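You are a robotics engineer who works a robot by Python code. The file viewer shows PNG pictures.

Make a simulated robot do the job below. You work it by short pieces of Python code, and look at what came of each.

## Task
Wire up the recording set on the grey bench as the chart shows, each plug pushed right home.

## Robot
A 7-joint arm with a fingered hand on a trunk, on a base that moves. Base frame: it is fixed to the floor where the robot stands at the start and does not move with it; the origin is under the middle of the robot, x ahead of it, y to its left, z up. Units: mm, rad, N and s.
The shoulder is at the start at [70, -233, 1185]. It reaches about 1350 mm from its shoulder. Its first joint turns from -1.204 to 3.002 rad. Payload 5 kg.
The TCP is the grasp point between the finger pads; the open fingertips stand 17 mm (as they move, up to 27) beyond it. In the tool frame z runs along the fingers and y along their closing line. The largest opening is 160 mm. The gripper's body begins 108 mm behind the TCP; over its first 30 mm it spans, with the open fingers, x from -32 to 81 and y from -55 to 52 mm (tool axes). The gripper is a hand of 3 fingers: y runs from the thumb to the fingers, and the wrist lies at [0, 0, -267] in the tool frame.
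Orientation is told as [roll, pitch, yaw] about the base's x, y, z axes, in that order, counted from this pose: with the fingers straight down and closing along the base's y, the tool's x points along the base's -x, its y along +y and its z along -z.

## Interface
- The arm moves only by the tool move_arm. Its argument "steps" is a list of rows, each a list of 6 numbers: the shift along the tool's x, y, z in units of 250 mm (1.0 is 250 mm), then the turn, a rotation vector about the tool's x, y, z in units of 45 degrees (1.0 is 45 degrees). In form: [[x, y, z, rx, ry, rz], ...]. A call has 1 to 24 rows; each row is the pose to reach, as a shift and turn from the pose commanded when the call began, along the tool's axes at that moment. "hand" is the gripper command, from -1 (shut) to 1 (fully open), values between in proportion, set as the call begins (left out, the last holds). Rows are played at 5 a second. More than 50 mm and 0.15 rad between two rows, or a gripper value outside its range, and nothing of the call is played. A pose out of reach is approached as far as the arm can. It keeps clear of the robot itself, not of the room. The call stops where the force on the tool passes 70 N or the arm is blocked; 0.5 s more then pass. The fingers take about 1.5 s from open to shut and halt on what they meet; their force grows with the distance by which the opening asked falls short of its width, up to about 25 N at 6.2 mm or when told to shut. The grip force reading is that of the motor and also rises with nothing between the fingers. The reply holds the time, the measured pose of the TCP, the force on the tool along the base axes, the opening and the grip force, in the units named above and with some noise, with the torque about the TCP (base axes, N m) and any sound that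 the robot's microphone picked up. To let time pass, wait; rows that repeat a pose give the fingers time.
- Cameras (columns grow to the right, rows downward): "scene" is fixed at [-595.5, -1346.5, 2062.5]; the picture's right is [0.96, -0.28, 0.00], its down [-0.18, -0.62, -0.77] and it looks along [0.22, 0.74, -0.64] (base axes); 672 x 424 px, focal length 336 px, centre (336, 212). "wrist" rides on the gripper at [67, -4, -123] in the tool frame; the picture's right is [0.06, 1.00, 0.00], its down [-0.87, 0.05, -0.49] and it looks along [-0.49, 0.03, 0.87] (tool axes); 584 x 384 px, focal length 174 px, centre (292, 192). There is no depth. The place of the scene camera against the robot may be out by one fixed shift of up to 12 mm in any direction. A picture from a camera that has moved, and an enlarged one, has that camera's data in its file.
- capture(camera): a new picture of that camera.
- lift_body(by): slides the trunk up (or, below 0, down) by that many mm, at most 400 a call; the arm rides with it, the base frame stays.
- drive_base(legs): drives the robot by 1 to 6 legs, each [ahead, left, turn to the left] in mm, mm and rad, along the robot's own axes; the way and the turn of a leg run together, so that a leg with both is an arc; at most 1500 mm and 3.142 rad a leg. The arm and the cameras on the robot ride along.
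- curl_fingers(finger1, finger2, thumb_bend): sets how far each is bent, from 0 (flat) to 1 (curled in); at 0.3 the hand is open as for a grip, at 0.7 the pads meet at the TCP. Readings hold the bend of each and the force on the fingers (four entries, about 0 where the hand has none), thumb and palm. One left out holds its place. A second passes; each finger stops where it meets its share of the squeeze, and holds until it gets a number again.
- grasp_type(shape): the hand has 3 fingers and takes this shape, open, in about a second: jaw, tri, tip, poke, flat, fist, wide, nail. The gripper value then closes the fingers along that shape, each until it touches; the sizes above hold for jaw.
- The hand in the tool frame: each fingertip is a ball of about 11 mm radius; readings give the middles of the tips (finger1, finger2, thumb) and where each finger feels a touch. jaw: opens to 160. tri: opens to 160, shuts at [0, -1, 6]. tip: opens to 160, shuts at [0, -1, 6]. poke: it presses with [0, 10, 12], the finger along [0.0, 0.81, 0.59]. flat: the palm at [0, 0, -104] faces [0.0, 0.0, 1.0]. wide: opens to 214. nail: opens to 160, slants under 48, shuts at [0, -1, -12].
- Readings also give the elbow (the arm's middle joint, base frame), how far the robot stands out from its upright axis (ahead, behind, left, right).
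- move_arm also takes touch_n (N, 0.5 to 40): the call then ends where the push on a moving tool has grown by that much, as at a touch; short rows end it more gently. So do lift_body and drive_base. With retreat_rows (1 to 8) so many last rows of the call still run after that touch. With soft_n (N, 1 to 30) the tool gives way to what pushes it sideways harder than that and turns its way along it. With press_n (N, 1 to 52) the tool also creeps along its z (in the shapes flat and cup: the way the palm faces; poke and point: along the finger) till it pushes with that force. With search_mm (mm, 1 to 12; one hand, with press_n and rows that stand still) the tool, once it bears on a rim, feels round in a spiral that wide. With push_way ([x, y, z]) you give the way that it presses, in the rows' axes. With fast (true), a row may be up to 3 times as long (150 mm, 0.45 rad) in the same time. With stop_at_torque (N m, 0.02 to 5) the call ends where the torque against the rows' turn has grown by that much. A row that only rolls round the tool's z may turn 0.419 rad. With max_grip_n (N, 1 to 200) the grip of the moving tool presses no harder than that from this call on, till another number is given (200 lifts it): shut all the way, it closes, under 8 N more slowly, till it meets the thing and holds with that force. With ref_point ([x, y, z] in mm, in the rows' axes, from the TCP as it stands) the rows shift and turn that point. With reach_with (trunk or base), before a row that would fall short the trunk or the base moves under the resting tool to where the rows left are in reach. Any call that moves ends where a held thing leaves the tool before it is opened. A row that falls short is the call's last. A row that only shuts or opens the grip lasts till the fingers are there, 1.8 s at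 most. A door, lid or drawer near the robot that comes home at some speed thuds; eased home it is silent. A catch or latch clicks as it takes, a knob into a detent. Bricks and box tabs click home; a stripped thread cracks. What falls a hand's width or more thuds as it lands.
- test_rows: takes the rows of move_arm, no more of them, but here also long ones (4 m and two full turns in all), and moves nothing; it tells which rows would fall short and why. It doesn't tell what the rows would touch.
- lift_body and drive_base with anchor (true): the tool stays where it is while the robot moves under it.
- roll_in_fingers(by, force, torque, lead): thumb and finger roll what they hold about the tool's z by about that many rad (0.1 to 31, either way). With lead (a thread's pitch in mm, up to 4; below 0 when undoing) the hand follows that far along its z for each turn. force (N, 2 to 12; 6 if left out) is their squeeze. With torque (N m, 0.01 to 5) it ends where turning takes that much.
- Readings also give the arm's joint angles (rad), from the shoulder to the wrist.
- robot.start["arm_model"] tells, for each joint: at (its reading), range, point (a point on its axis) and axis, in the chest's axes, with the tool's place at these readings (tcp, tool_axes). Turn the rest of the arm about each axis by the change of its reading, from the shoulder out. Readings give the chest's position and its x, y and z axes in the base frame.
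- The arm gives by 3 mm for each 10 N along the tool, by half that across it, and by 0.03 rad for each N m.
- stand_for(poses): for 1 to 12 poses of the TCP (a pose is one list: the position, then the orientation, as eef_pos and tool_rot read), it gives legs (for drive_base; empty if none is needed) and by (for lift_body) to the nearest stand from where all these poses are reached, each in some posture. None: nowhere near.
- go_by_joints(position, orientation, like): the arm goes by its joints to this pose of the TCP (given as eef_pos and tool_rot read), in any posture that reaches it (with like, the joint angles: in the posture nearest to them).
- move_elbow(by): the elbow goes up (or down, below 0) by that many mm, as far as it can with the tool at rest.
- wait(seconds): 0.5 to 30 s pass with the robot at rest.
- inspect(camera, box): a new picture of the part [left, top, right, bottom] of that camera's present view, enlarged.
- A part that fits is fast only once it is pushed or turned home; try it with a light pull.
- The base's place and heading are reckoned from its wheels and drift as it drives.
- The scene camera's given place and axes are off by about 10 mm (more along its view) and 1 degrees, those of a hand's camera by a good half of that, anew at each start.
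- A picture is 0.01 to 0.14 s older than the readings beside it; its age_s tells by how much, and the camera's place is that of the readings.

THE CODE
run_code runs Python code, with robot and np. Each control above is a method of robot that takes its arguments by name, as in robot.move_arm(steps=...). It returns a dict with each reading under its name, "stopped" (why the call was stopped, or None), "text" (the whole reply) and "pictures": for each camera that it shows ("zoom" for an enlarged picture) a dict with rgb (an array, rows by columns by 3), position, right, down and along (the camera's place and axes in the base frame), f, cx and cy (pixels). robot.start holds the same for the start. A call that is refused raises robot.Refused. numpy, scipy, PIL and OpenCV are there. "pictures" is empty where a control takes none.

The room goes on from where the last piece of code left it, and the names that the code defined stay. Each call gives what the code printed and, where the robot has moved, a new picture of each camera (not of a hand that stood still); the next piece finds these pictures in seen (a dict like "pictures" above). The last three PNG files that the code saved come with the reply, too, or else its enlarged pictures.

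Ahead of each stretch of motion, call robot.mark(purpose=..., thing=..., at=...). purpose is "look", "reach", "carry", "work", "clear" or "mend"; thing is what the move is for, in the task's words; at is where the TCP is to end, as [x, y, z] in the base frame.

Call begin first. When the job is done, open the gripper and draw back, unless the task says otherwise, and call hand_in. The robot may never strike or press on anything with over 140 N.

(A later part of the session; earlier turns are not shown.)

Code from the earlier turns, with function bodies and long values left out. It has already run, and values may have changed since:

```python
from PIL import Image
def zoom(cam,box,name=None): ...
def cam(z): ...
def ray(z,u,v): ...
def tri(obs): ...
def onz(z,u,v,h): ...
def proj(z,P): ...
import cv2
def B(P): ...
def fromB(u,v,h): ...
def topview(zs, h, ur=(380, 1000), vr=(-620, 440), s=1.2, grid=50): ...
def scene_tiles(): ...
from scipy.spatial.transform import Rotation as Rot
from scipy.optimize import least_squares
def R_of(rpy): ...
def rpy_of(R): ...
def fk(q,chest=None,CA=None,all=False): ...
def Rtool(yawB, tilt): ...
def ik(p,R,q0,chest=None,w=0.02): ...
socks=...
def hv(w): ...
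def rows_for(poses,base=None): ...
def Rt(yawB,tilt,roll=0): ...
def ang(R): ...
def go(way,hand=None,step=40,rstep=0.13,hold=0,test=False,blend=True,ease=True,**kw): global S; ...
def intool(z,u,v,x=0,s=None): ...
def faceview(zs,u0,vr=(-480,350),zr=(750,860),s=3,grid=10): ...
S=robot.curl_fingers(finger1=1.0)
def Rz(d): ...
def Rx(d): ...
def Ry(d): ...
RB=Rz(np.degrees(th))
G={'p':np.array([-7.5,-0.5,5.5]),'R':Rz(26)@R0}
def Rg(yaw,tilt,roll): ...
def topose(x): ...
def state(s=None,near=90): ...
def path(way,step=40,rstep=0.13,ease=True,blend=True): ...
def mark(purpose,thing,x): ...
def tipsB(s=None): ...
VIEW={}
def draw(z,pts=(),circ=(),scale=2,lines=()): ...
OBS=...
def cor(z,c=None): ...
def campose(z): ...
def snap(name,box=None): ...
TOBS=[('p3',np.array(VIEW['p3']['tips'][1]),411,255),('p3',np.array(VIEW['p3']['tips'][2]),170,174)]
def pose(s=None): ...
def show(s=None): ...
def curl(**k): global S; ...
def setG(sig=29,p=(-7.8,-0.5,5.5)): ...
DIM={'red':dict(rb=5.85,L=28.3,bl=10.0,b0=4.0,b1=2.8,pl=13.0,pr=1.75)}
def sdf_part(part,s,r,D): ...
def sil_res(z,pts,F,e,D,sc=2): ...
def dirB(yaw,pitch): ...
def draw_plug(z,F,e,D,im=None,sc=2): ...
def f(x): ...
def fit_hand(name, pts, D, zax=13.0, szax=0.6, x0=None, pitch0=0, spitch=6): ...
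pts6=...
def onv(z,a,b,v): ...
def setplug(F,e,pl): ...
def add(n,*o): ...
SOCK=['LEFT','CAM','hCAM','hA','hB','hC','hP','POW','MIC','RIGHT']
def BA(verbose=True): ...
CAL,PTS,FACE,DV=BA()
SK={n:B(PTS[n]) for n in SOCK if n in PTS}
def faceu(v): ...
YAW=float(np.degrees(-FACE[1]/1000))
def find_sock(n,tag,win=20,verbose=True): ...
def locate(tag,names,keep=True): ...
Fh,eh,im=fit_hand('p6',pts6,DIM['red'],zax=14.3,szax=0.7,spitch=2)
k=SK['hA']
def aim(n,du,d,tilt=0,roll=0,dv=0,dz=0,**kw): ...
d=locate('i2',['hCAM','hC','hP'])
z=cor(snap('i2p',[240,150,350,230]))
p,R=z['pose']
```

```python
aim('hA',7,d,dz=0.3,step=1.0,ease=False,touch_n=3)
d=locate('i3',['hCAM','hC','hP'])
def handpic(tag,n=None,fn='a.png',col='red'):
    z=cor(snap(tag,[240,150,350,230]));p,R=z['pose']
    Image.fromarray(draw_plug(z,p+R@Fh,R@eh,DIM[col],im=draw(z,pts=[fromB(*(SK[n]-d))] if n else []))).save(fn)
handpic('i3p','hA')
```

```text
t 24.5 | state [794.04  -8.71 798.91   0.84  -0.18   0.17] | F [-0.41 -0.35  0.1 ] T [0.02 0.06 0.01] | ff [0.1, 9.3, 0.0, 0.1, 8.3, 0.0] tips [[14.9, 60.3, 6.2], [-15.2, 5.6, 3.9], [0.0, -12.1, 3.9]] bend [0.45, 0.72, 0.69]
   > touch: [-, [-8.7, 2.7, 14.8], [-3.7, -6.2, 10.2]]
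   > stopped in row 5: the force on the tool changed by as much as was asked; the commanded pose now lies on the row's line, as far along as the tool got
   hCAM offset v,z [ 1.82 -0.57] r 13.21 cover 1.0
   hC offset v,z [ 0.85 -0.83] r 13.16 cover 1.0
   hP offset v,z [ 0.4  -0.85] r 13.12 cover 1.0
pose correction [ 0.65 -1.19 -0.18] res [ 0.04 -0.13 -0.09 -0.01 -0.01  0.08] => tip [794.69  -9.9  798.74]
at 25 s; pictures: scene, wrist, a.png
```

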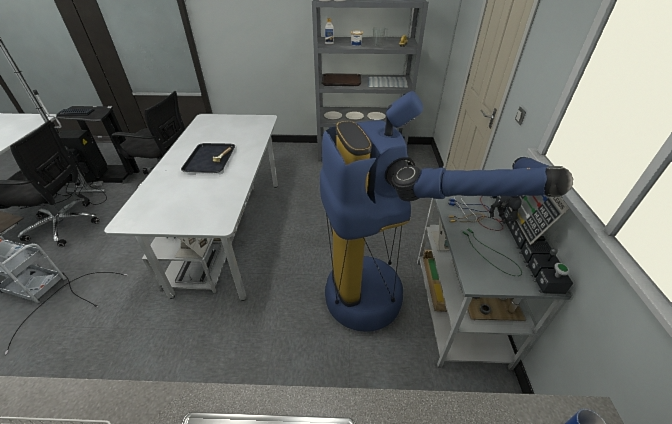

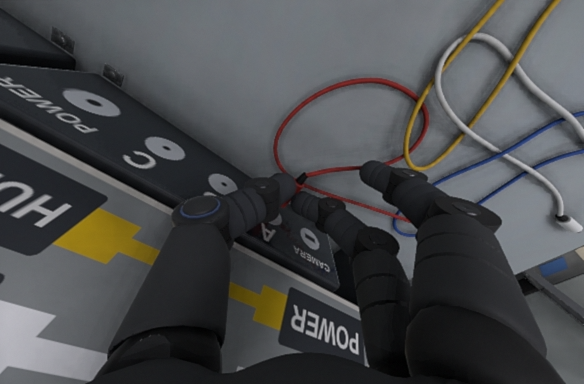

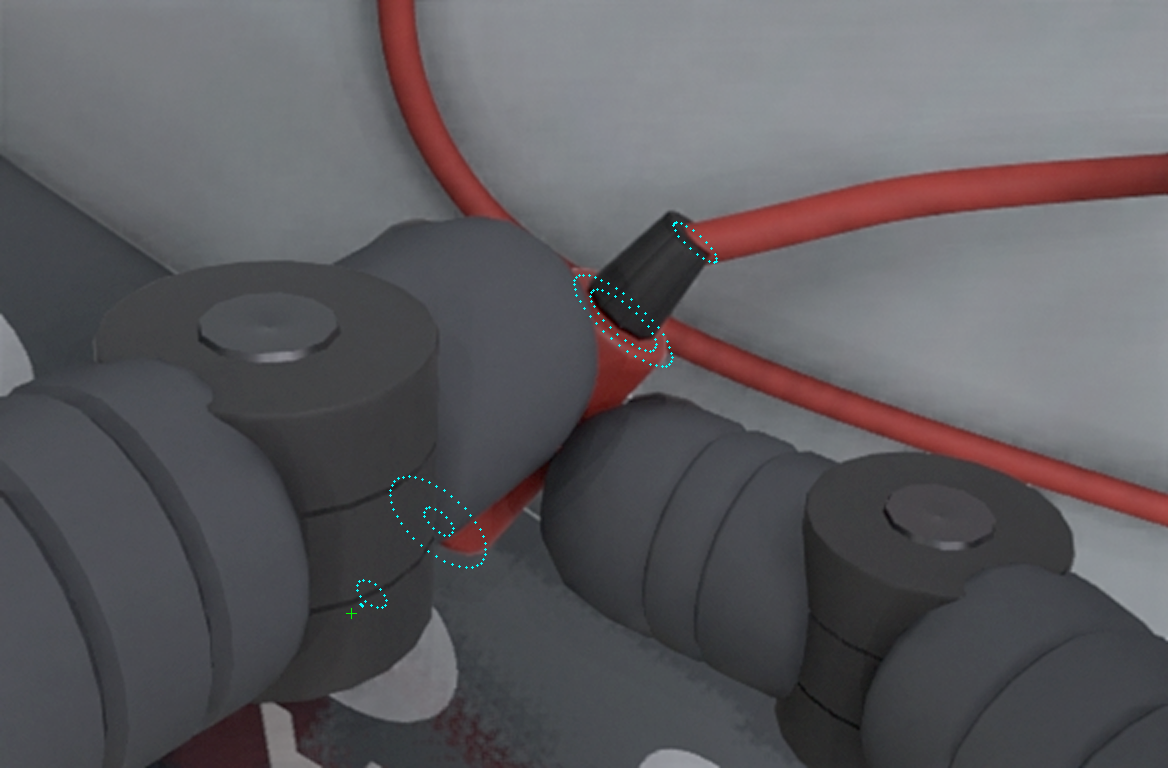

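```python
pts={'body':[(655,378),(520,514),(490,545),(447,548),(470,554),(580,268),(666,347)],'boot':[(592,282),(666,213),(648,334),(710,255),(686,217)]}
F2,e2,im=fit_hand('i3p',pts,DIM['red'],zax=14.3,szax=0.7,spitch=8);Image.fromarray(im).save('a.png')
p,R=VIEW['i3p']['pose'];print('tip',B(p+R@(F2+13*e2))+d,SK['hA'])
c=proj(robot.start['pictures']['scene'],fromB(780,-10,800));print(c)
zs=zoom('scene',[int(c[0]-24),int(c[1]-18),int(c[0]+24),int(c[1]+12)]);Image.fromarray(draw(zs,scale=2)).save('b.png')
```

```text
front [-23.1  -13.17  14.88] skew,pitch [34.8  -0.52] sd [0.23 0.14 0.41 0.44 0.94] tip [-33.7  -20.54  15.  ] res [ 0.62  0.01 -0.08 -0.08 -0.08  0.   -0.17 -0.12  0.19 -0.3  -0.06 -0.16]
finger2 behind front 17.302822345195622 thumb 19.683599609299982 axis dist [np.float64(15.368190305933833), np.float64(16.372612343407194)]
tip [793.9  -10.22 798.73] [795.58 -10.28 799.52]
[507.13 221.45]
at 25 s; pictures: a.png, b.png
```

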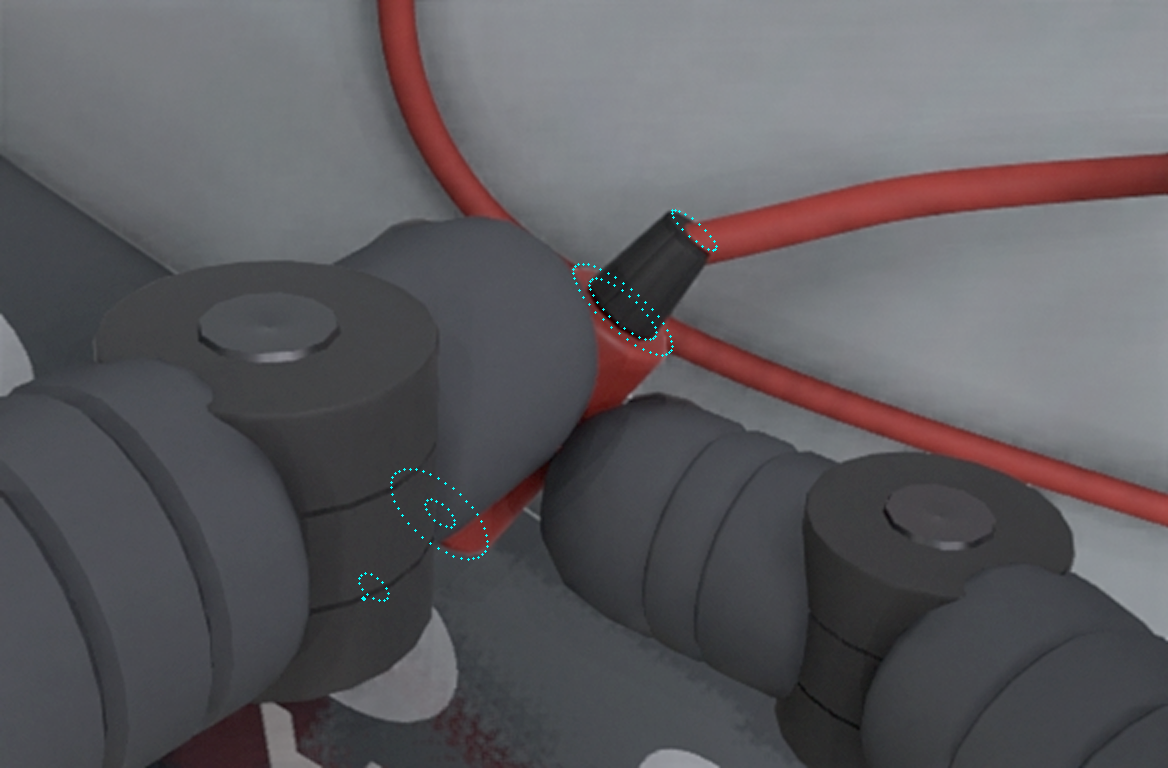

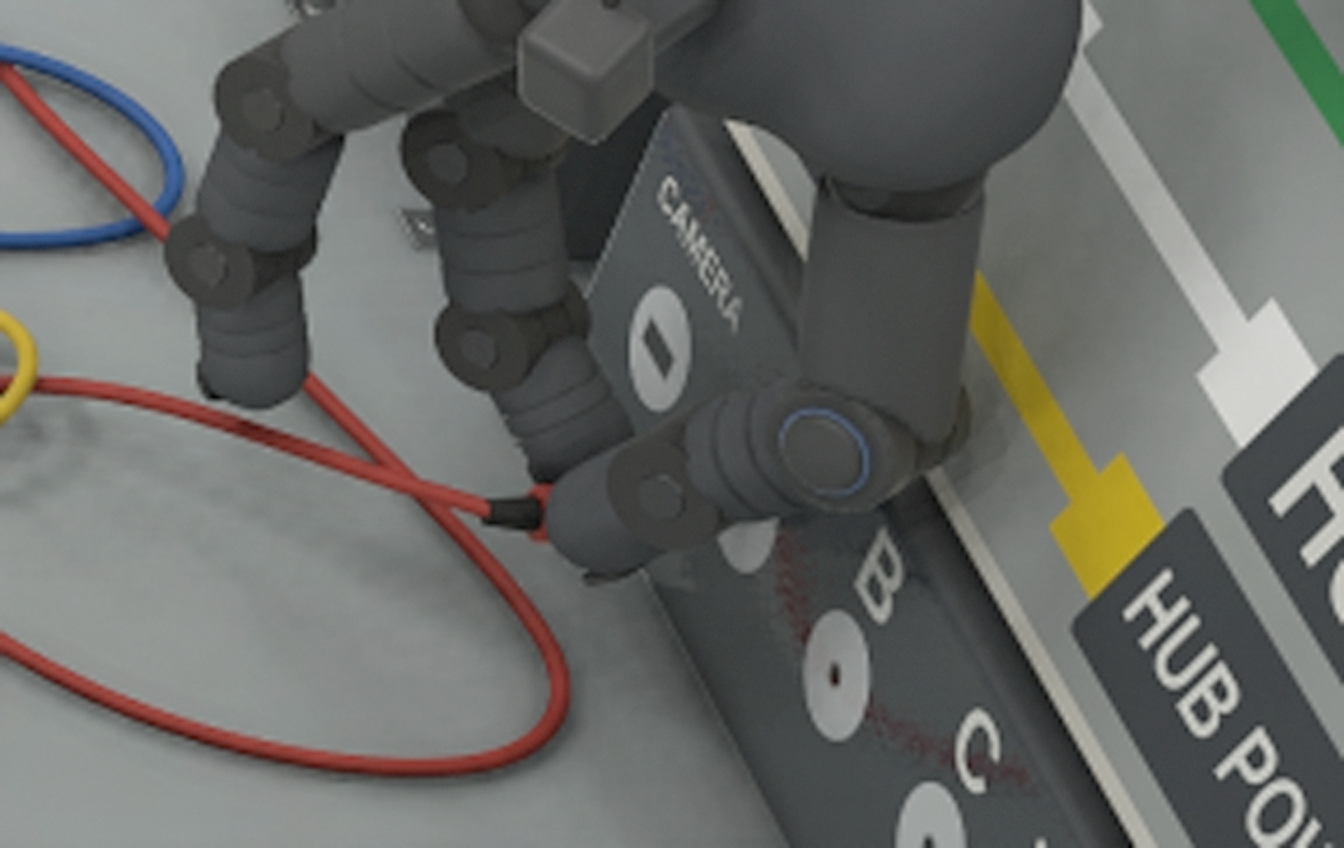

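```python
print(cam(zs))
ob={'hCAM':(660/2,347.5/2),'hB':(836/2,675.5/2),'hC':(930/2,848/2)}
for n,o in ob.items(): print(n,proj(zs,fromB(*SK[n]))-o)
sh=np.mean([proj(zs,fromB(*SK[n]))-ob[n] for n in ('hCAM','hB')],axis=0)
zs2=dict(zs,cx=zs['cx']-sh[0],cy=zs['cy']-sh[1])
zwc=cor(VIEW['i3p']);zwc['position']=zwc['position']+fromB(*d)
P,e=tri([(zs2,488/2,511/2),(zwc,693/2,232/2)]);print('boot end',B(P),e)
P,e=tri([(zs2,515/2,513/2),(zwc,659/2,270/2)]);print('boot mid',B(P),e)
p,R=VIEW['i3p']['pose'];print('model boot end',B(p+R@(F2-37.9*e2))+d)
im=draw_plug(zs2,p+R@F2+fromB(*d),R@e2,DIM['red'],im=draw(zs2,pts=[fromB(*SK[n]) for n in ('hCAM','hA','hB')],circ=[(p+fromB(*d)+R@t,r_) for t,r_ in zip(np.array(S['fingertips']),(11,11,12))]))
Image.fromarray(im).save('b.png')
```

```text
{'position': array([ -595.5, -1346.5,  2062.5]), 'right': array([ 0.96, -0.28,  0.  ]), 'down': array([-0.18, -0.62, -0.77]), 'along': array([ 0.22,  0.74, -0.64]), 'f': 4698.0, 'cx': -2058.0, 'cy': 128.0, 'age_s': 0.094}
hCAM [0.87 8.29]
hB [6.04 8.51]
hC [7.48 9.77]
boot end [743.79 -11.25 798.03] [0.3, 0.3]
boot mid [748.98 -11.11 797.58] [0.7, 0.7]
model boot end [743.01 -11.46 798.77]
at 25 s; pictures: b.png
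```

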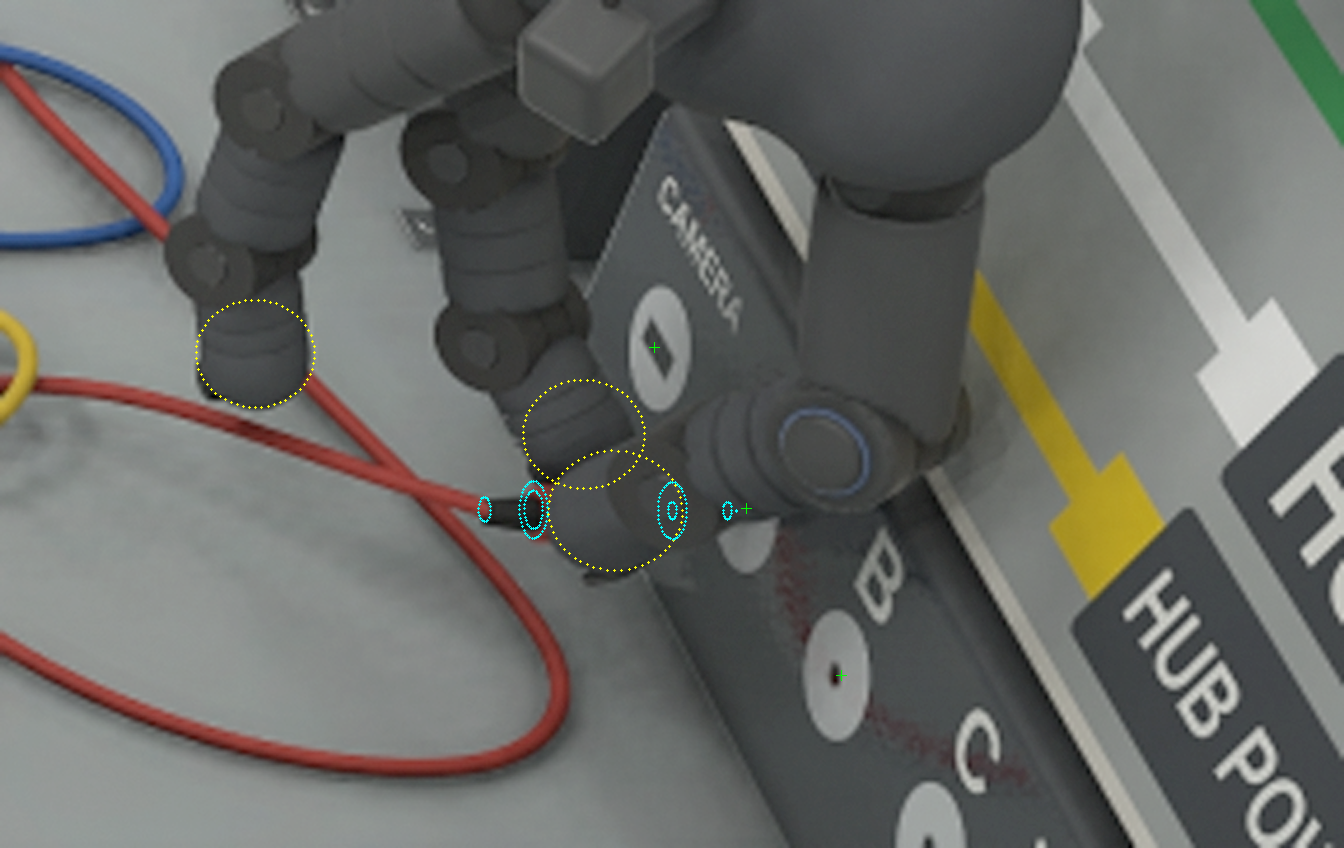

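```python
DIM['red'].update(rb=5.85,L=28.4,bl=10.0,b0=3.9,b1=2.55,pl=13.1)
Fh,eh,im=fit_hand('i3p',pts,DIM['red'],zax=16.0,szax=0.3,pitch0=-1.5,spitch=0.7)
setplug(Fh,eh,13.1);print(state()[:3]+d)
mark('mend','red lead plug into HUB A',[SK['hA'][0]+13,SK['hA'][1],SK['hA'][2],YAW,0,0])
k=SK['hA']
go([[k[0]-2-d[0],k[1]-d[1],k[2]-1-d[2],YAW,-0.5,0],[k[0]-2-d[0],k[1]-d[1],k[2]-d[2],YAW,0,0]],step=2,blend=False,hold=1)
d=locate('i4',['hCAM','hC','hP']);handpic('i4p','hA')
```

```text
front [-24.16 -13.15  16.67] skew,pitch [34.5 -1.4] sd [0.16 0.13 0.28 0.31 0.59] tip [-34.95 -20.57  16.99] res [ 0.57 -0.03 -0.12 -0.05 -0.05 -0.03 -0.23 -0.12  0.21 -0.32 -0.09 -0.2 ]
finger2 behind front 18.310195688157933 thumb 20.80915644268935 axis dist [np.float64(16.1172470004939), np.float64(17.739247140750386)]
G tip [-34.95 -20.57  16.99] skew 34.504014936255544 pitch -1.3955501924747482
[794.85  -9.51 796.76]
t 25.2 | state [793.53  -9.5  798.84   0.39  -0.04  -0.02] | F [ 0.35 -0.1  -0.1 ] T [-0.01 -0.01  0.  ] | ff [0.0, 9.2, 0.1, 0.1, 8.7, 0.0] tips [[14.9, 60.3, 6.2], [-15.2, 5.6, 3.9], [0.0, -12.1, 3.9]] bend [0.45, 0.72, 0.69]
   > touch: [-, [-9.0, 3.4, 15.1], [-3.6, -6.3, 10.1]]
   hCAM offset v,z [-0.39 -0.69] r 13.09 cover 1.0
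   hC offset v,z [-0.02 -0.86] r 13.03 cover 1.0
   hP offset v,z [ 0.02 -0.85] r 12.99 cover 1.0
pose correction [-0.15  0.11  1.02] res [ 0.1  -0.03 -0.05  0.01 -0.02  0.03] => tip [793.38  -9.39 799.86]
at 25 s; pictures: scene, wrist, a.png
```

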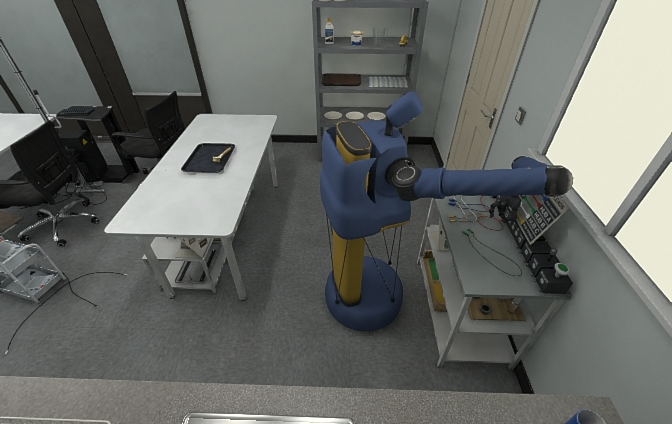

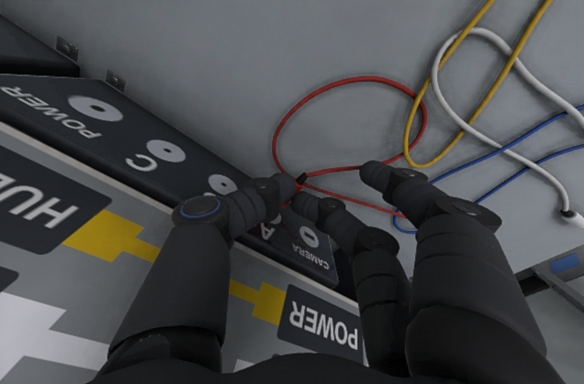

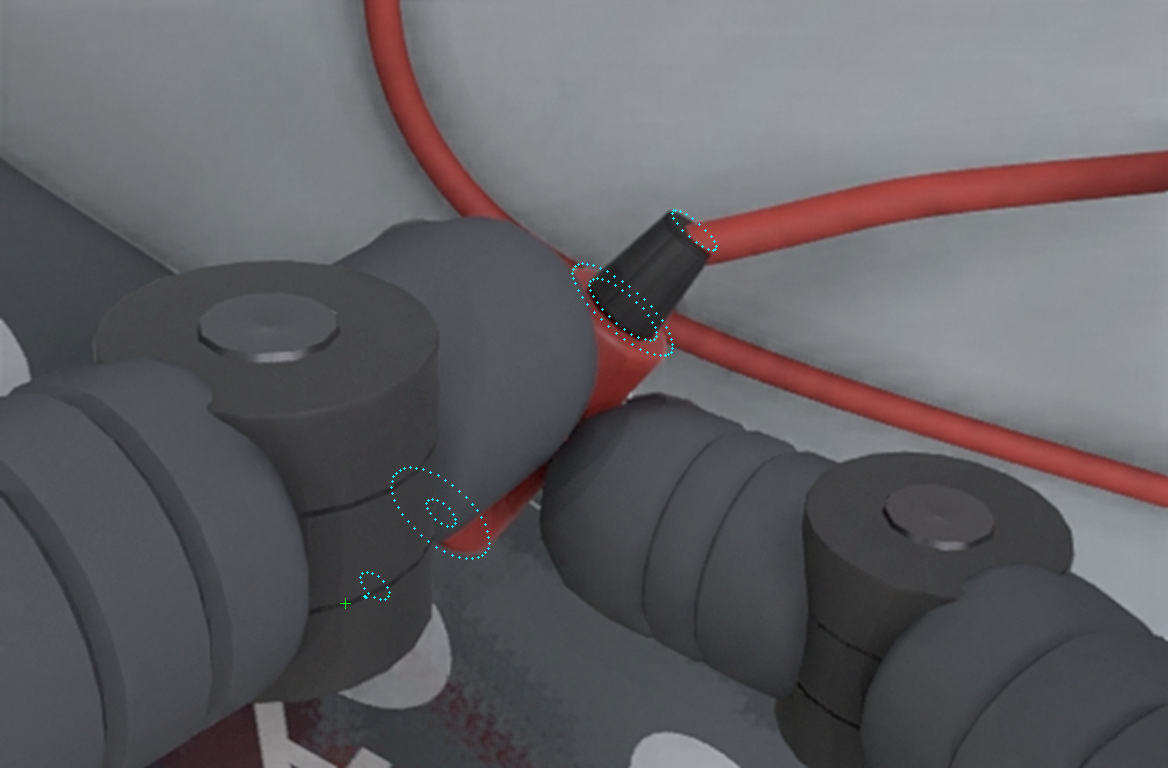

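```python
def push(n,depth,d,pre=-1.2,touch=2.5,tilt=0,step=1.0,dz=0,dv=0,roll=0):
    k=SK[n]-d+[0,dv,dz];w=[]
    if state()[0]<k[0]+pre-0.3:w.append([k[0]+pre,k[1],k[2],YAW,0,roll])
    w.append([k[0]+depth,k[1]+depth*np.radians(YAW),k[2],YAW,tilt,roll])
    return go(w,step=step,ease=False,blend=False,touch_n=touch)
mark('work','red lead plug into HUB A',[SK['hA'][0]+13,SK['hA'][1],SK['hA'][2],YAW,0,0])
push('hA',6.5,d,step=0.8)
d=locate('i5',['hCAM','hC','hP']);handpic('i5p','hA')
```

```text
t 27.9 | state [798.7  -11.46 797.71   0.44   0.03   0.05] | F [-1.36  0.6   0.8 ] T [-0.01 -0.04  0.03] | ff [0.0, 9.4, 0.1, 0.0, 8.8, 0.1] tips [[14.9, 60.3, 6.2], [-15.2, 5.6, 3.9], [0.0, -12.1, 3.9]] bend [0.45, 0.72, 0.69]
   > touch: [-, [-8.5, 2.5, 14.8], [-3.7, -6.2, 10.0]]
   > stopped in row 11: the force on the tool changed by as much as was asked; the commanded pose now lies on the row's line, as far along as the tool got
   hCAM offset v,z [-0.83 -0.4 ] r 13.09 cover 1.0
   hC offset v,z [-0.48 -0.69] r 13.02 cover 1.0
   hP offset v,z [-0.42 -0.73] r 12.98 cover 1.0
pose correction [-0.12  0.52  0.82] res [ 0.11 -0.09  0.    0.04 -0.06  0.05] => tip [798.58 -10.94 798.53]
at 28 s; pictures: scene, wrist, a.png
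```

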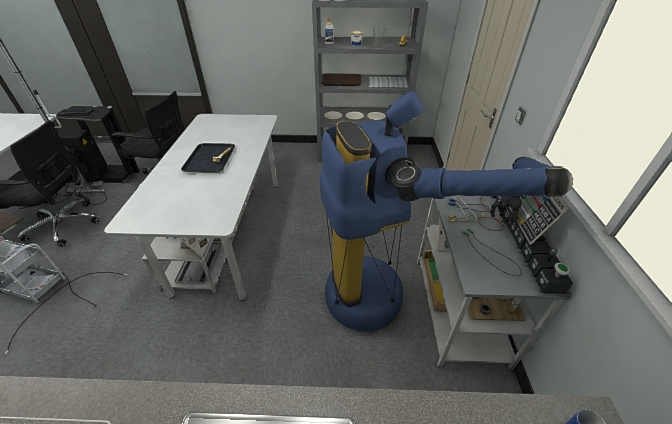

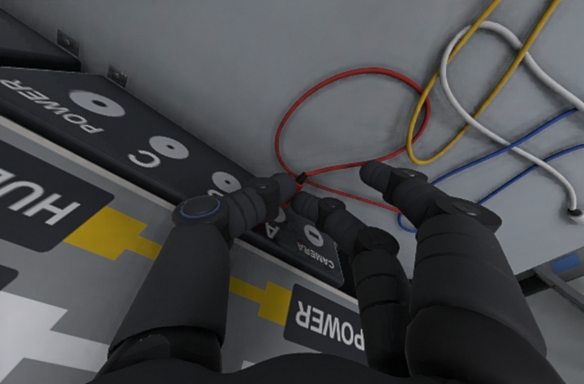

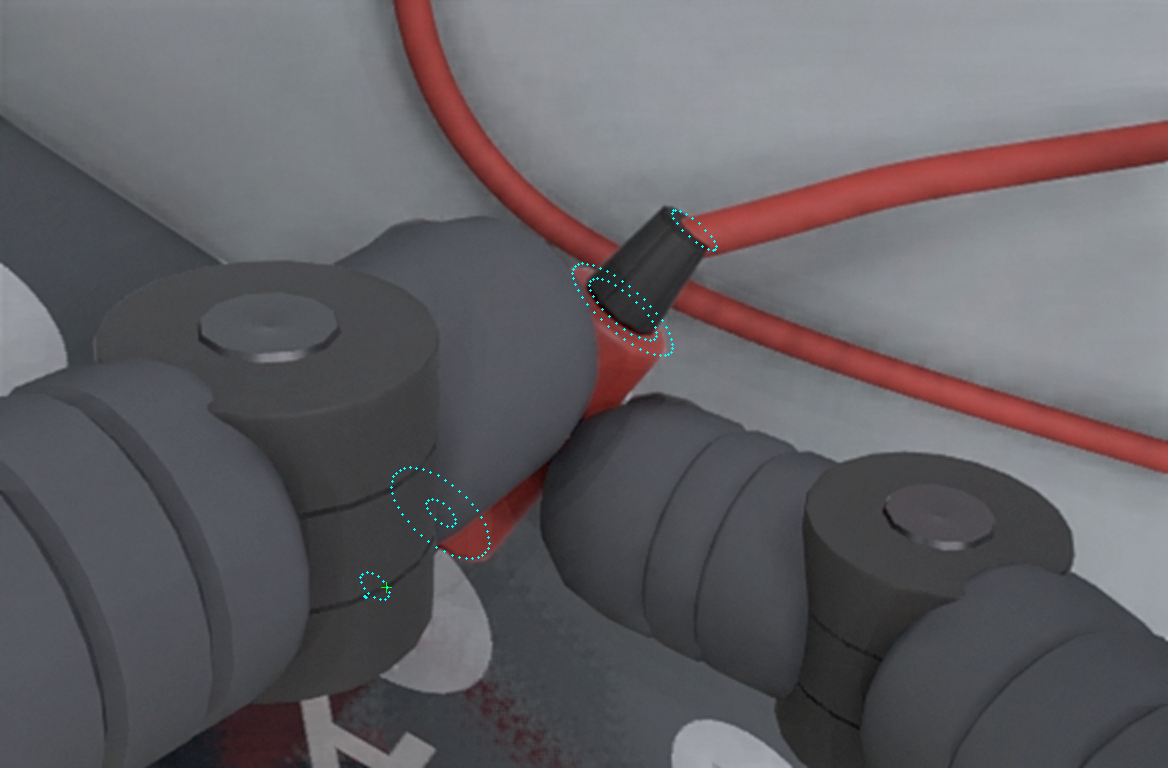

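```python
BK=32.6
G['p']=Fh+eh*(13.1-BK)
def push2(n,depth,d,tilt,touch,step=1.0,rstep=0.03,dz=0,dv=0,roll=0,dyaw=0):
    k=SK[n]-d+[0,dv,dz];du=depth-BK
    return go([[k[0]+du,k[1]+du*np.radians(YAW),k[2],YAW+dyaw,tilt,roll]],step=step,rstep=rstep,ease=False,blend=False,touch_n=touch)
print(state()[:3]+d)
push2('hA',9.5,d,5,6)
d=locate('i6',['hCAM','hC','hP']);handpic('i6p','hA');print('depth',state()[0]+d[0]+BK-SK['hA'][0])
```

```text
[765.98 -11.19 798.52]
t 29.3 | state [769.04 -11.06 800.78   0.67   2.29  -0.28] | F [-0.03 -0.85  0.7 ] T [-0.01 -0.    0.  ] | ff [0.0, 0.0, 0.0, 0.0, 0.1, 0.0] tips [[14.9, 60.3, 6.2], [-14.5, 3.6, 1.6], [0.2, -9.4, 4.0]] bend [0.45, 0.73, 0.72]
   > stopped in row 5: the held thing left the tool; the commanded pose is now the measured one
   hCAM offset v,z [-0.4   1.24] r 13.09 cover 0.75
   hC offset v,z [-0.1   1.22] r 13.05 cover 1.0
   hP offset v,z [-0.15  1.29] r 13.01 cover 1.0
pose correction [-0.12  0.26 -1.07] res [ 0.01  0.02 -0.13 -0.06  0.11  0.02] => tip [768.92 -10.8  799.7 ]
depth 5.935922799731884
at 29 s; pictures: scene, wrist, a.png
```

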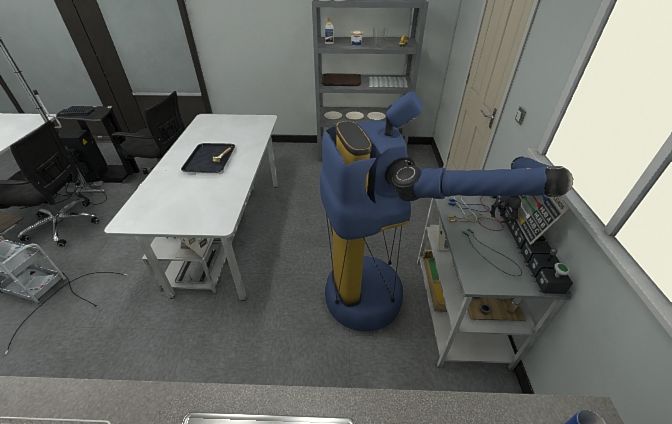

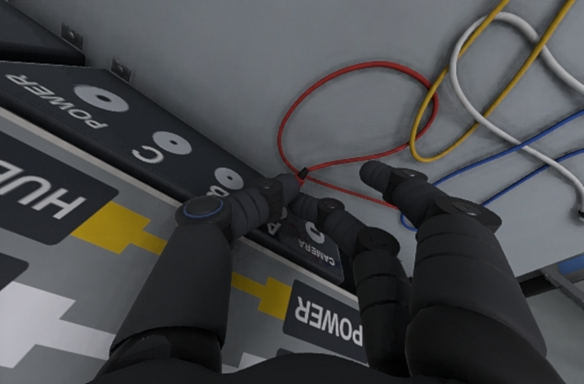

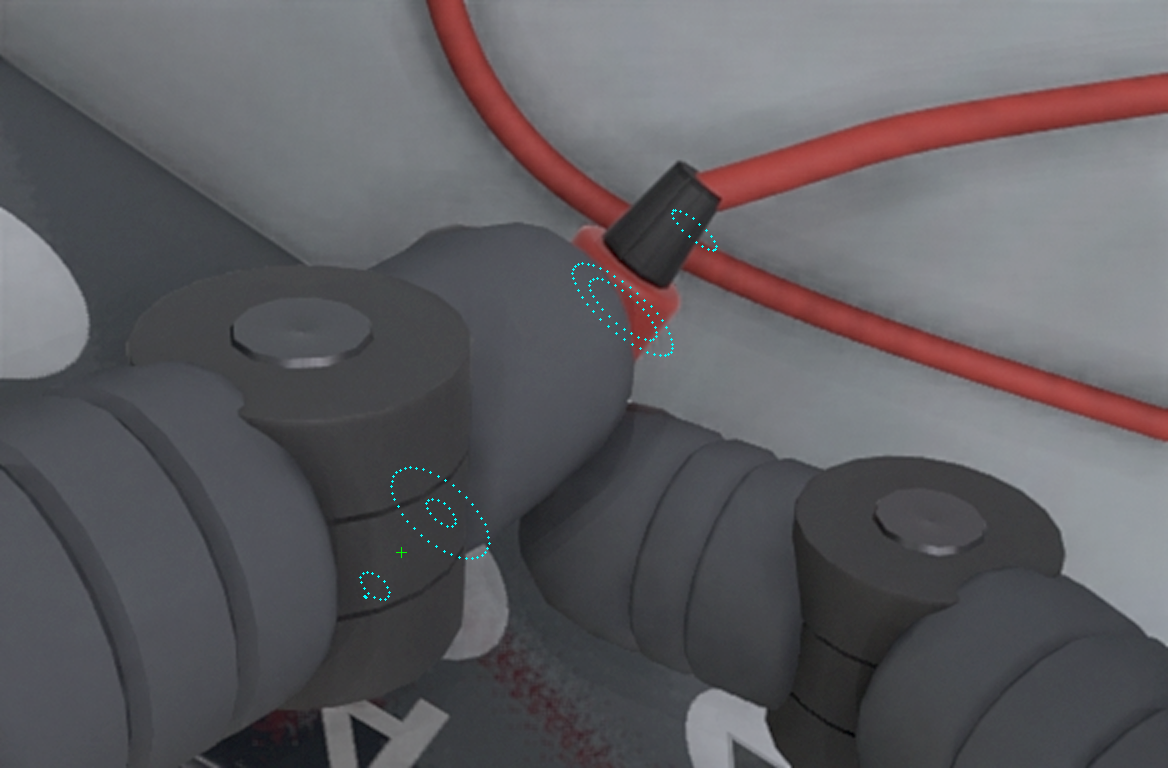

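```python
def fit_sock(tag,n,pts,D,d):
    z=cor(VIEW[tag]);z['position']=z['position']+fromB(*d);K=fromB(*SK[n])
    def un(x):
        e=dirB(YAW+x[1],x[2]);return K-e*x[0],e
    s=least_squares(lambda x:np.r_[sil_res(z,pts,*un(x),D)/0.15,x[2]/10],[8,0,0],jac='3-point',diff_step=None)
    print('gap,yaw,pitch',s.x,'res',s.fun[:-1]*0.15)
    F,e=un(s.x);return F,e,draw_plug(z,F,e,D)
pts={'body':[(574,238),(588,226),(680,298),(660,333)],'boot':[(606,233),(677,164),(673,282),(720,202),(700,174)]}
Fw,ew,im=fit_sock('i6p','hA',pts,DIM['red'],d);Image.fromarray(im).save('a.png')
def scenepic(P,fn='b.png',w=24):
    c=proj(robot.start['pictures']['scene'],fromB(*P))
    zs=zoom('scene',[int(c[0]-w),int(c[1]-w*0.7),int(c[0]+w),int(c[1]+w*0.55)]);Image.fromarray(draw(zs,scale=2)).save(fn);return zs
zs=scenepic([780,-10,800])
```

```text
gap,yaw,pitch [10.07  1.87  5.52] res [-0.04  0.07  0.04  0.04 -0.03  0.04  0.07 -0.08 -0.1 ]
at 29 s; pictures: a.png, b.png
```

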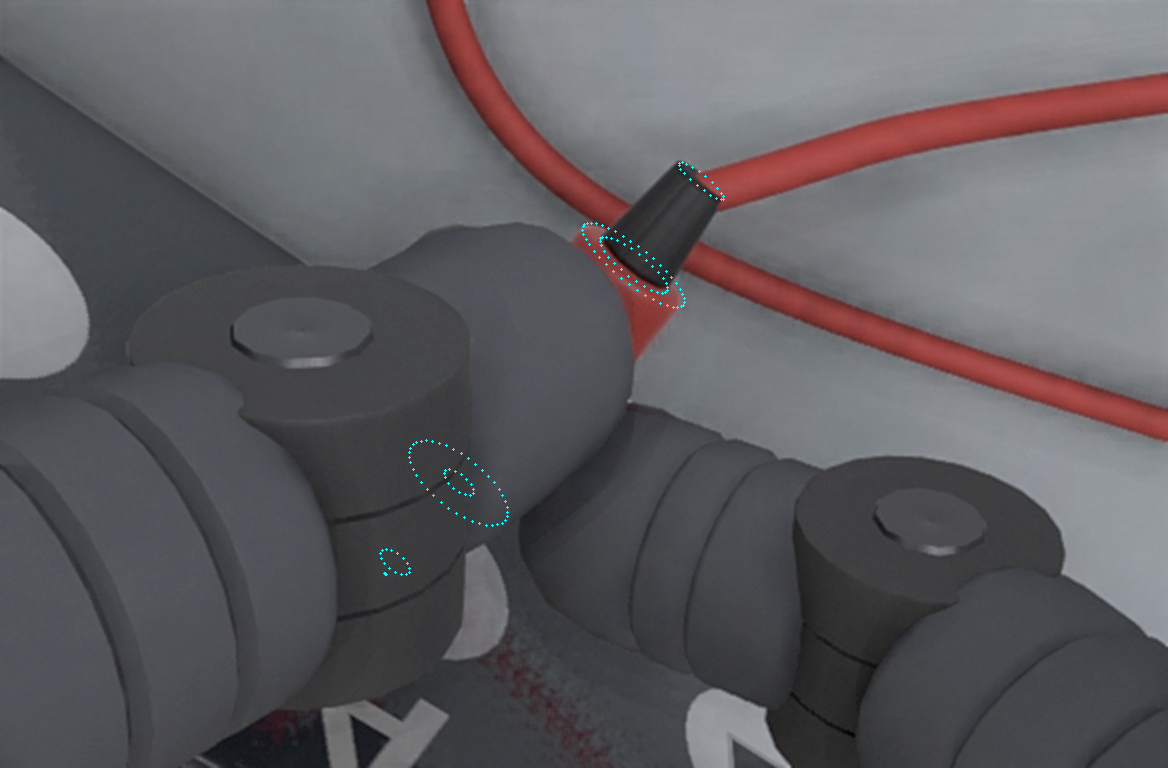

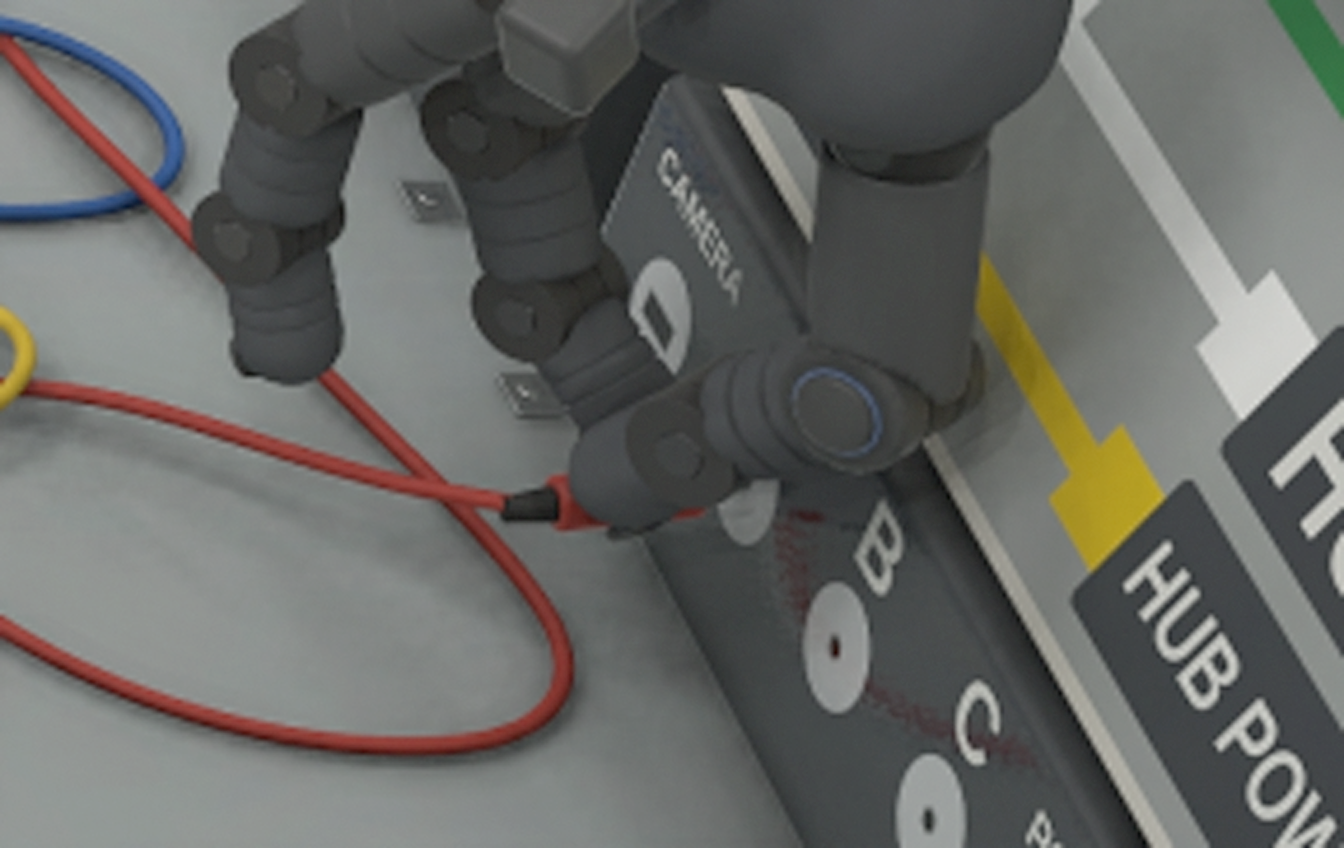

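```python
def scene_local(zs,ob):
    sh=np.mean([proj(zs,fromB(*SK[n]))-np.array(o)/2 for n,o in ob.items()],axis=0)
    return dict(zs,cx=zs['cx']-sh[0],cy=zs['cy']-sh[1])
zs2=scene_local(zs,{'hCAM':(660,320),'hB':(836,647)})
zwc=cor(VIEW['i6']);zwc['position']=zwc['position']+fromB(*d)
cw=np.array([(307,170),(325,164.5),(345,161),(365,157.5),(385,155),(405,149),(420,138),(432,120)])
cw=np.array([np.interp(np.linspace(0,7,141),np.arange(8),cw[:,j]) for j in range(2)]).T
for a,b in [(480,498),(400,480),(300,452),(200,420),(100,395),(40,390)]:
    best=min([tri([(zs2,a/2,b/2),(zwc,*c)]) for c in cw],key=lambda t:t[1][0]);print(B(best[0]),best[1])
print('plug front',B(Fw),'pinch',B(Fw-21*ew));print(tipsB()+d)
setG(28,(-7.6,-0.8,5.5))
for tl,ro,y1 in ((15,10,60),(18,12,60),(18,12,91),(15,15,75)):
    p_,R_=topose([*B(Fw-21*ew),2.4,tl,ro]);print(tl,ro,y1,[B(p_+R_@np.array(t)) for t in ([15,y1,6],[-15,21.6,6],[0,-22,5],[0,-34,-14],[0,-57,-50])])
```

```text
[745.83  -8.33 791.25] [0.2, 0.2]
[734.36   1.46 787.04] [0.2, 0.2]
[720.49  16.33 781.25] [0.0, 0.0]
[706.12  31.35 776.57] [0.1, 0.1]
[692.16  46.46 769.9 ] [0.1, 0.1]
[684.51  55.37 763.03] [0.2, 0.2]
plug front [785.57 -10.71 798.55] pinch [764.68 -11.6  796.53]
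[[713.65  27.01 806.  ]
 [769.92  -2.38 814.36]
 [765.56 -21.48 811.75]]
15 10 60 [array([714.29,  28.83, 790.73]), array([758.96,  11.16, 798.93]), array([769.61, -33.45, 794.11]), array([771.26, -47.13, 811.87]), array([774.52, -73.27, 845.5 ])]
18 12 60 [array([714.22,  28.55, 789.6 ]), array([758.6 ,  11.01, 799.44]), array([769.96, -33.31, 793.59]), array([770.86, -47.59, 810.92]), array([772.69, -74.89, 843.73])]
18 12 91 [array([697.51,  54.65, 790.51]), array([758.6 ,  11.01, 799.44]), array([769.96, -33.31, 793.59]), array([770.86, -47.59, 810.92]), array([772.69, -74.89, 843.73])]
15 15 75 [array([705.16,  40.48, 795.77]), array([758.46,  10.74, 800.85]), array([770.09, -33.05, 792.27]), array([772.12, -48.13, 808.8 ]), array([776.12, -76.92, 840.11])]
at 29 s; pictures: none, as the robot has not moved
```

```python
def Rg(yaw,tilt,roll): return RB@Rz(yaw)@Rx(roll)@Ry(-tilt)
def state(s=None,near=90):
    p,R=pose(s);M=RB.T@R@G['R'].T
    a=Rot.from_matrix(M).as_euler('ZXY',degrees=True);a=np.array([(a[0]-near+180)%360-180+near,-a[2],a[1]])
    return np.r_[B(p+R@G['p']),a]
setG(28,(-7.6,-0.8,5.5))
pin=B(Fw-21*ew)
x=[*(pin-d+[0,0,-0.5]),2.0,20,14]
p_,R_=topose(x);print([B(p_+R_@np.array(t)) for t in ([15,75,6],[-15,23.6,6],[0,-24,5],[0,-36,-14],[0,-58,-50])])
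mark('mend','red lead plug in HUB A',x)
curl(finger1=0.38,finger2=0.64,thumb_bend=0.64)
go([x],step=6,rstep=0.08,hold=1)
d=locate('i7',['hCAM','hC','hP','hB'])
z=cor(snap('i7p',[240,150,350,230]));p,R=z['pose'];z['position']=z['position']+fromB(*d)
Image.fromarray(draw_plug(z,Fw,ew,DIM['red'])).save('a.png');print(tipsB()+d)
```

```text
[array([710.74,  45.64, 791.85]), array([759.49,  12.76, 801.07]), array([769.39, -35.52, 793.13]), array([768.71, -50.62, 809.76]), array([767.08, -78.58, 841.32])]
t 30.2 | state [766.7  -10.12 811.49   7.13   3.66  -0.74] | F [-1.58  1.27  0.4 ] T [-0.03 -0.05 -0.01] | ff [0.0, 0.1, 0.1, 0.1, 1.7, 0.0] tips [[15.6, 73.2, 5.7], [-15.0, 22.4, 6.1], [-0.6, -24.6, 5.6]] bend [0.38, 0.64, 0.64]
   > mean force: [-0.41, 0.57, -0.06]
   > touch: [-, -, [-9.5, -50.0, -23.5]]
t 32.0 | state [766.01 -11.17 796.01   1.95  19.52  13.94] | F [-0.76  0.07  0.  ] T [0.07 0.01 0.  ] | ff [0.1, 0.0, 0.0, 0.0, 0.0, 0.0] tips [[15.6, 73.2, 5.7], [-15.0, 22.4, 6.1], [-0.6, -24.6, 5.6]] bend [0.38, 0.64, 0.64]
   hCAM offset v,z [-0.43  0.78] r 12.96 cover 0.92
   hC offset v,z [0.78 0.82] r 12.92 cover 1.0
   hP offset v,z [1.12 0.93] r 12.9 cover 1.0
pose correction [-0.96 -0.49 -0.25] res [ 0.04  0.09 -0.1   0.02  0.05 -0.1 ] => tip [765.05 -11.66 795.76]
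[[711.15  43.88 790.79]
 [760.34  11.94 799.57]
 [770.6  -35.44 791.43]]
at 32 s; pictures: scene, wrist, a.png
```

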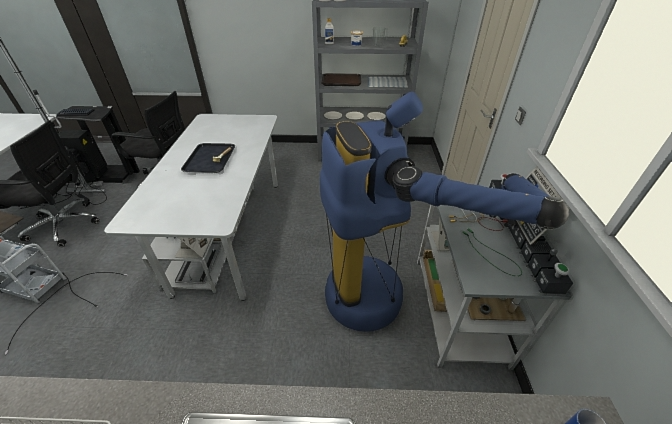

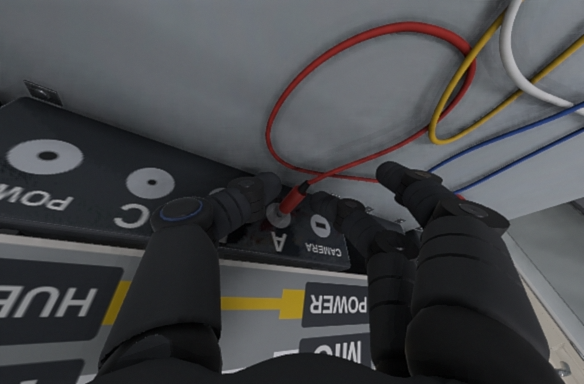

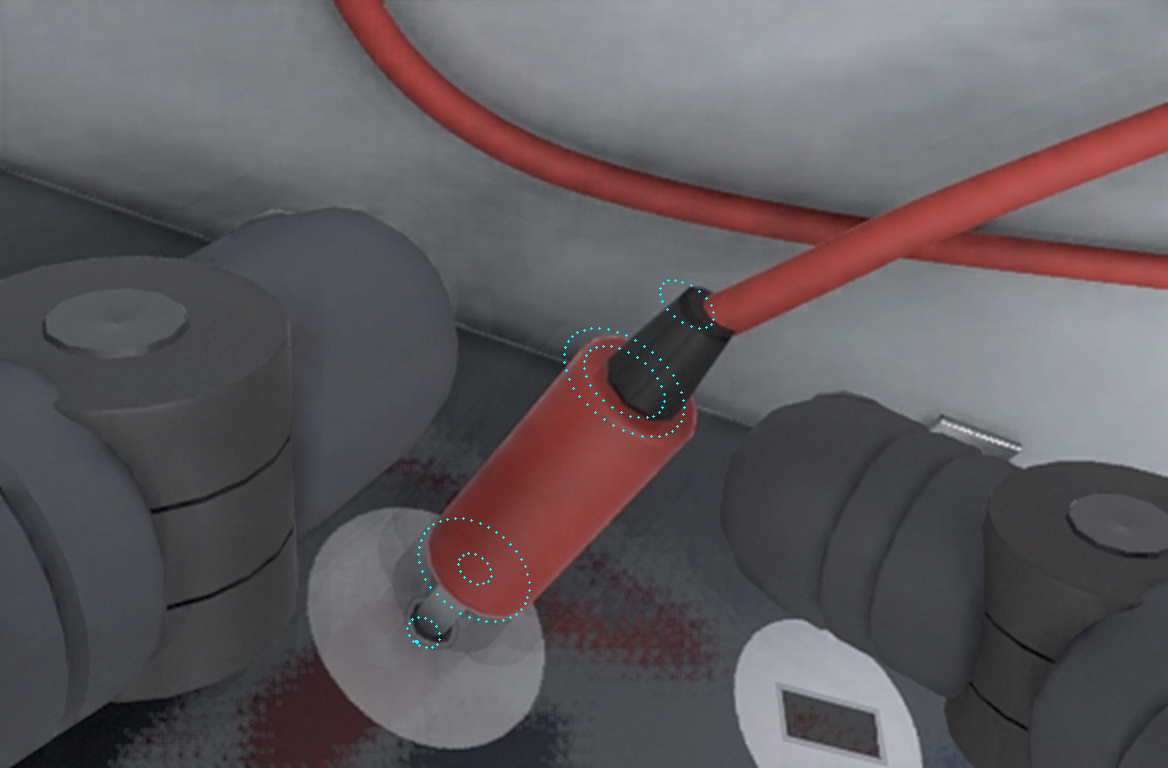

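```python
curl(finger2=0.73,thumb_bend=0.73)
d=locate('i8',['hCAM','hC','hP'])
z=cor(snap('i8p',[240,150,350,230]));p,R=z['pose'];z['position']=z['position']+fromB(*d)
Image.fromarray(draw_plug(z,Fw,ew,DIM['red'])).save('a.png');print(tipsB()+d)
```

```text
t 33.1 | state [765.94 -11.63 795.82   1.97  19.51  13.96] | F [ 0.16 -0.16  0.7 ] T [ 0.   -0.01  0.  ] | ff [0.0, 14.7, 0.0, 0.0, 15.5, 0.1] tips [[15.6, 73.2, 5.7], [-15.4, 19.3, 7.1], [0.0, -3.4, 1.8]] bend [0.38, 0.65, 0.71]
   > mean force: [0.49, 0.19, 0.2]
   > touch: [-, [-11.9, 12.7, 4.5], [-5.7, 2.2, 3.3]]
   hCAM offset v,z [-0.59  0.95] r 12.93 cover 0.75
   hC offset v,z [0.75 0.96] r 12.91 cover 1.0
   hP offset v,z [1.09 1.07] r 12.89 cover 1.0
pose correction [-1.03 -0.42 -0.35] res [ 0.07  0.08 -0.13  0.02  0.06 -0.09] => tip [764.92 -12.05 795.47]
[[710.99  43.46 790.53]
 [762.31   9.22 798.35]
 [758.72 -18.36 795.66]]
at 33 s; pictures: scene, wrist, a.png
```

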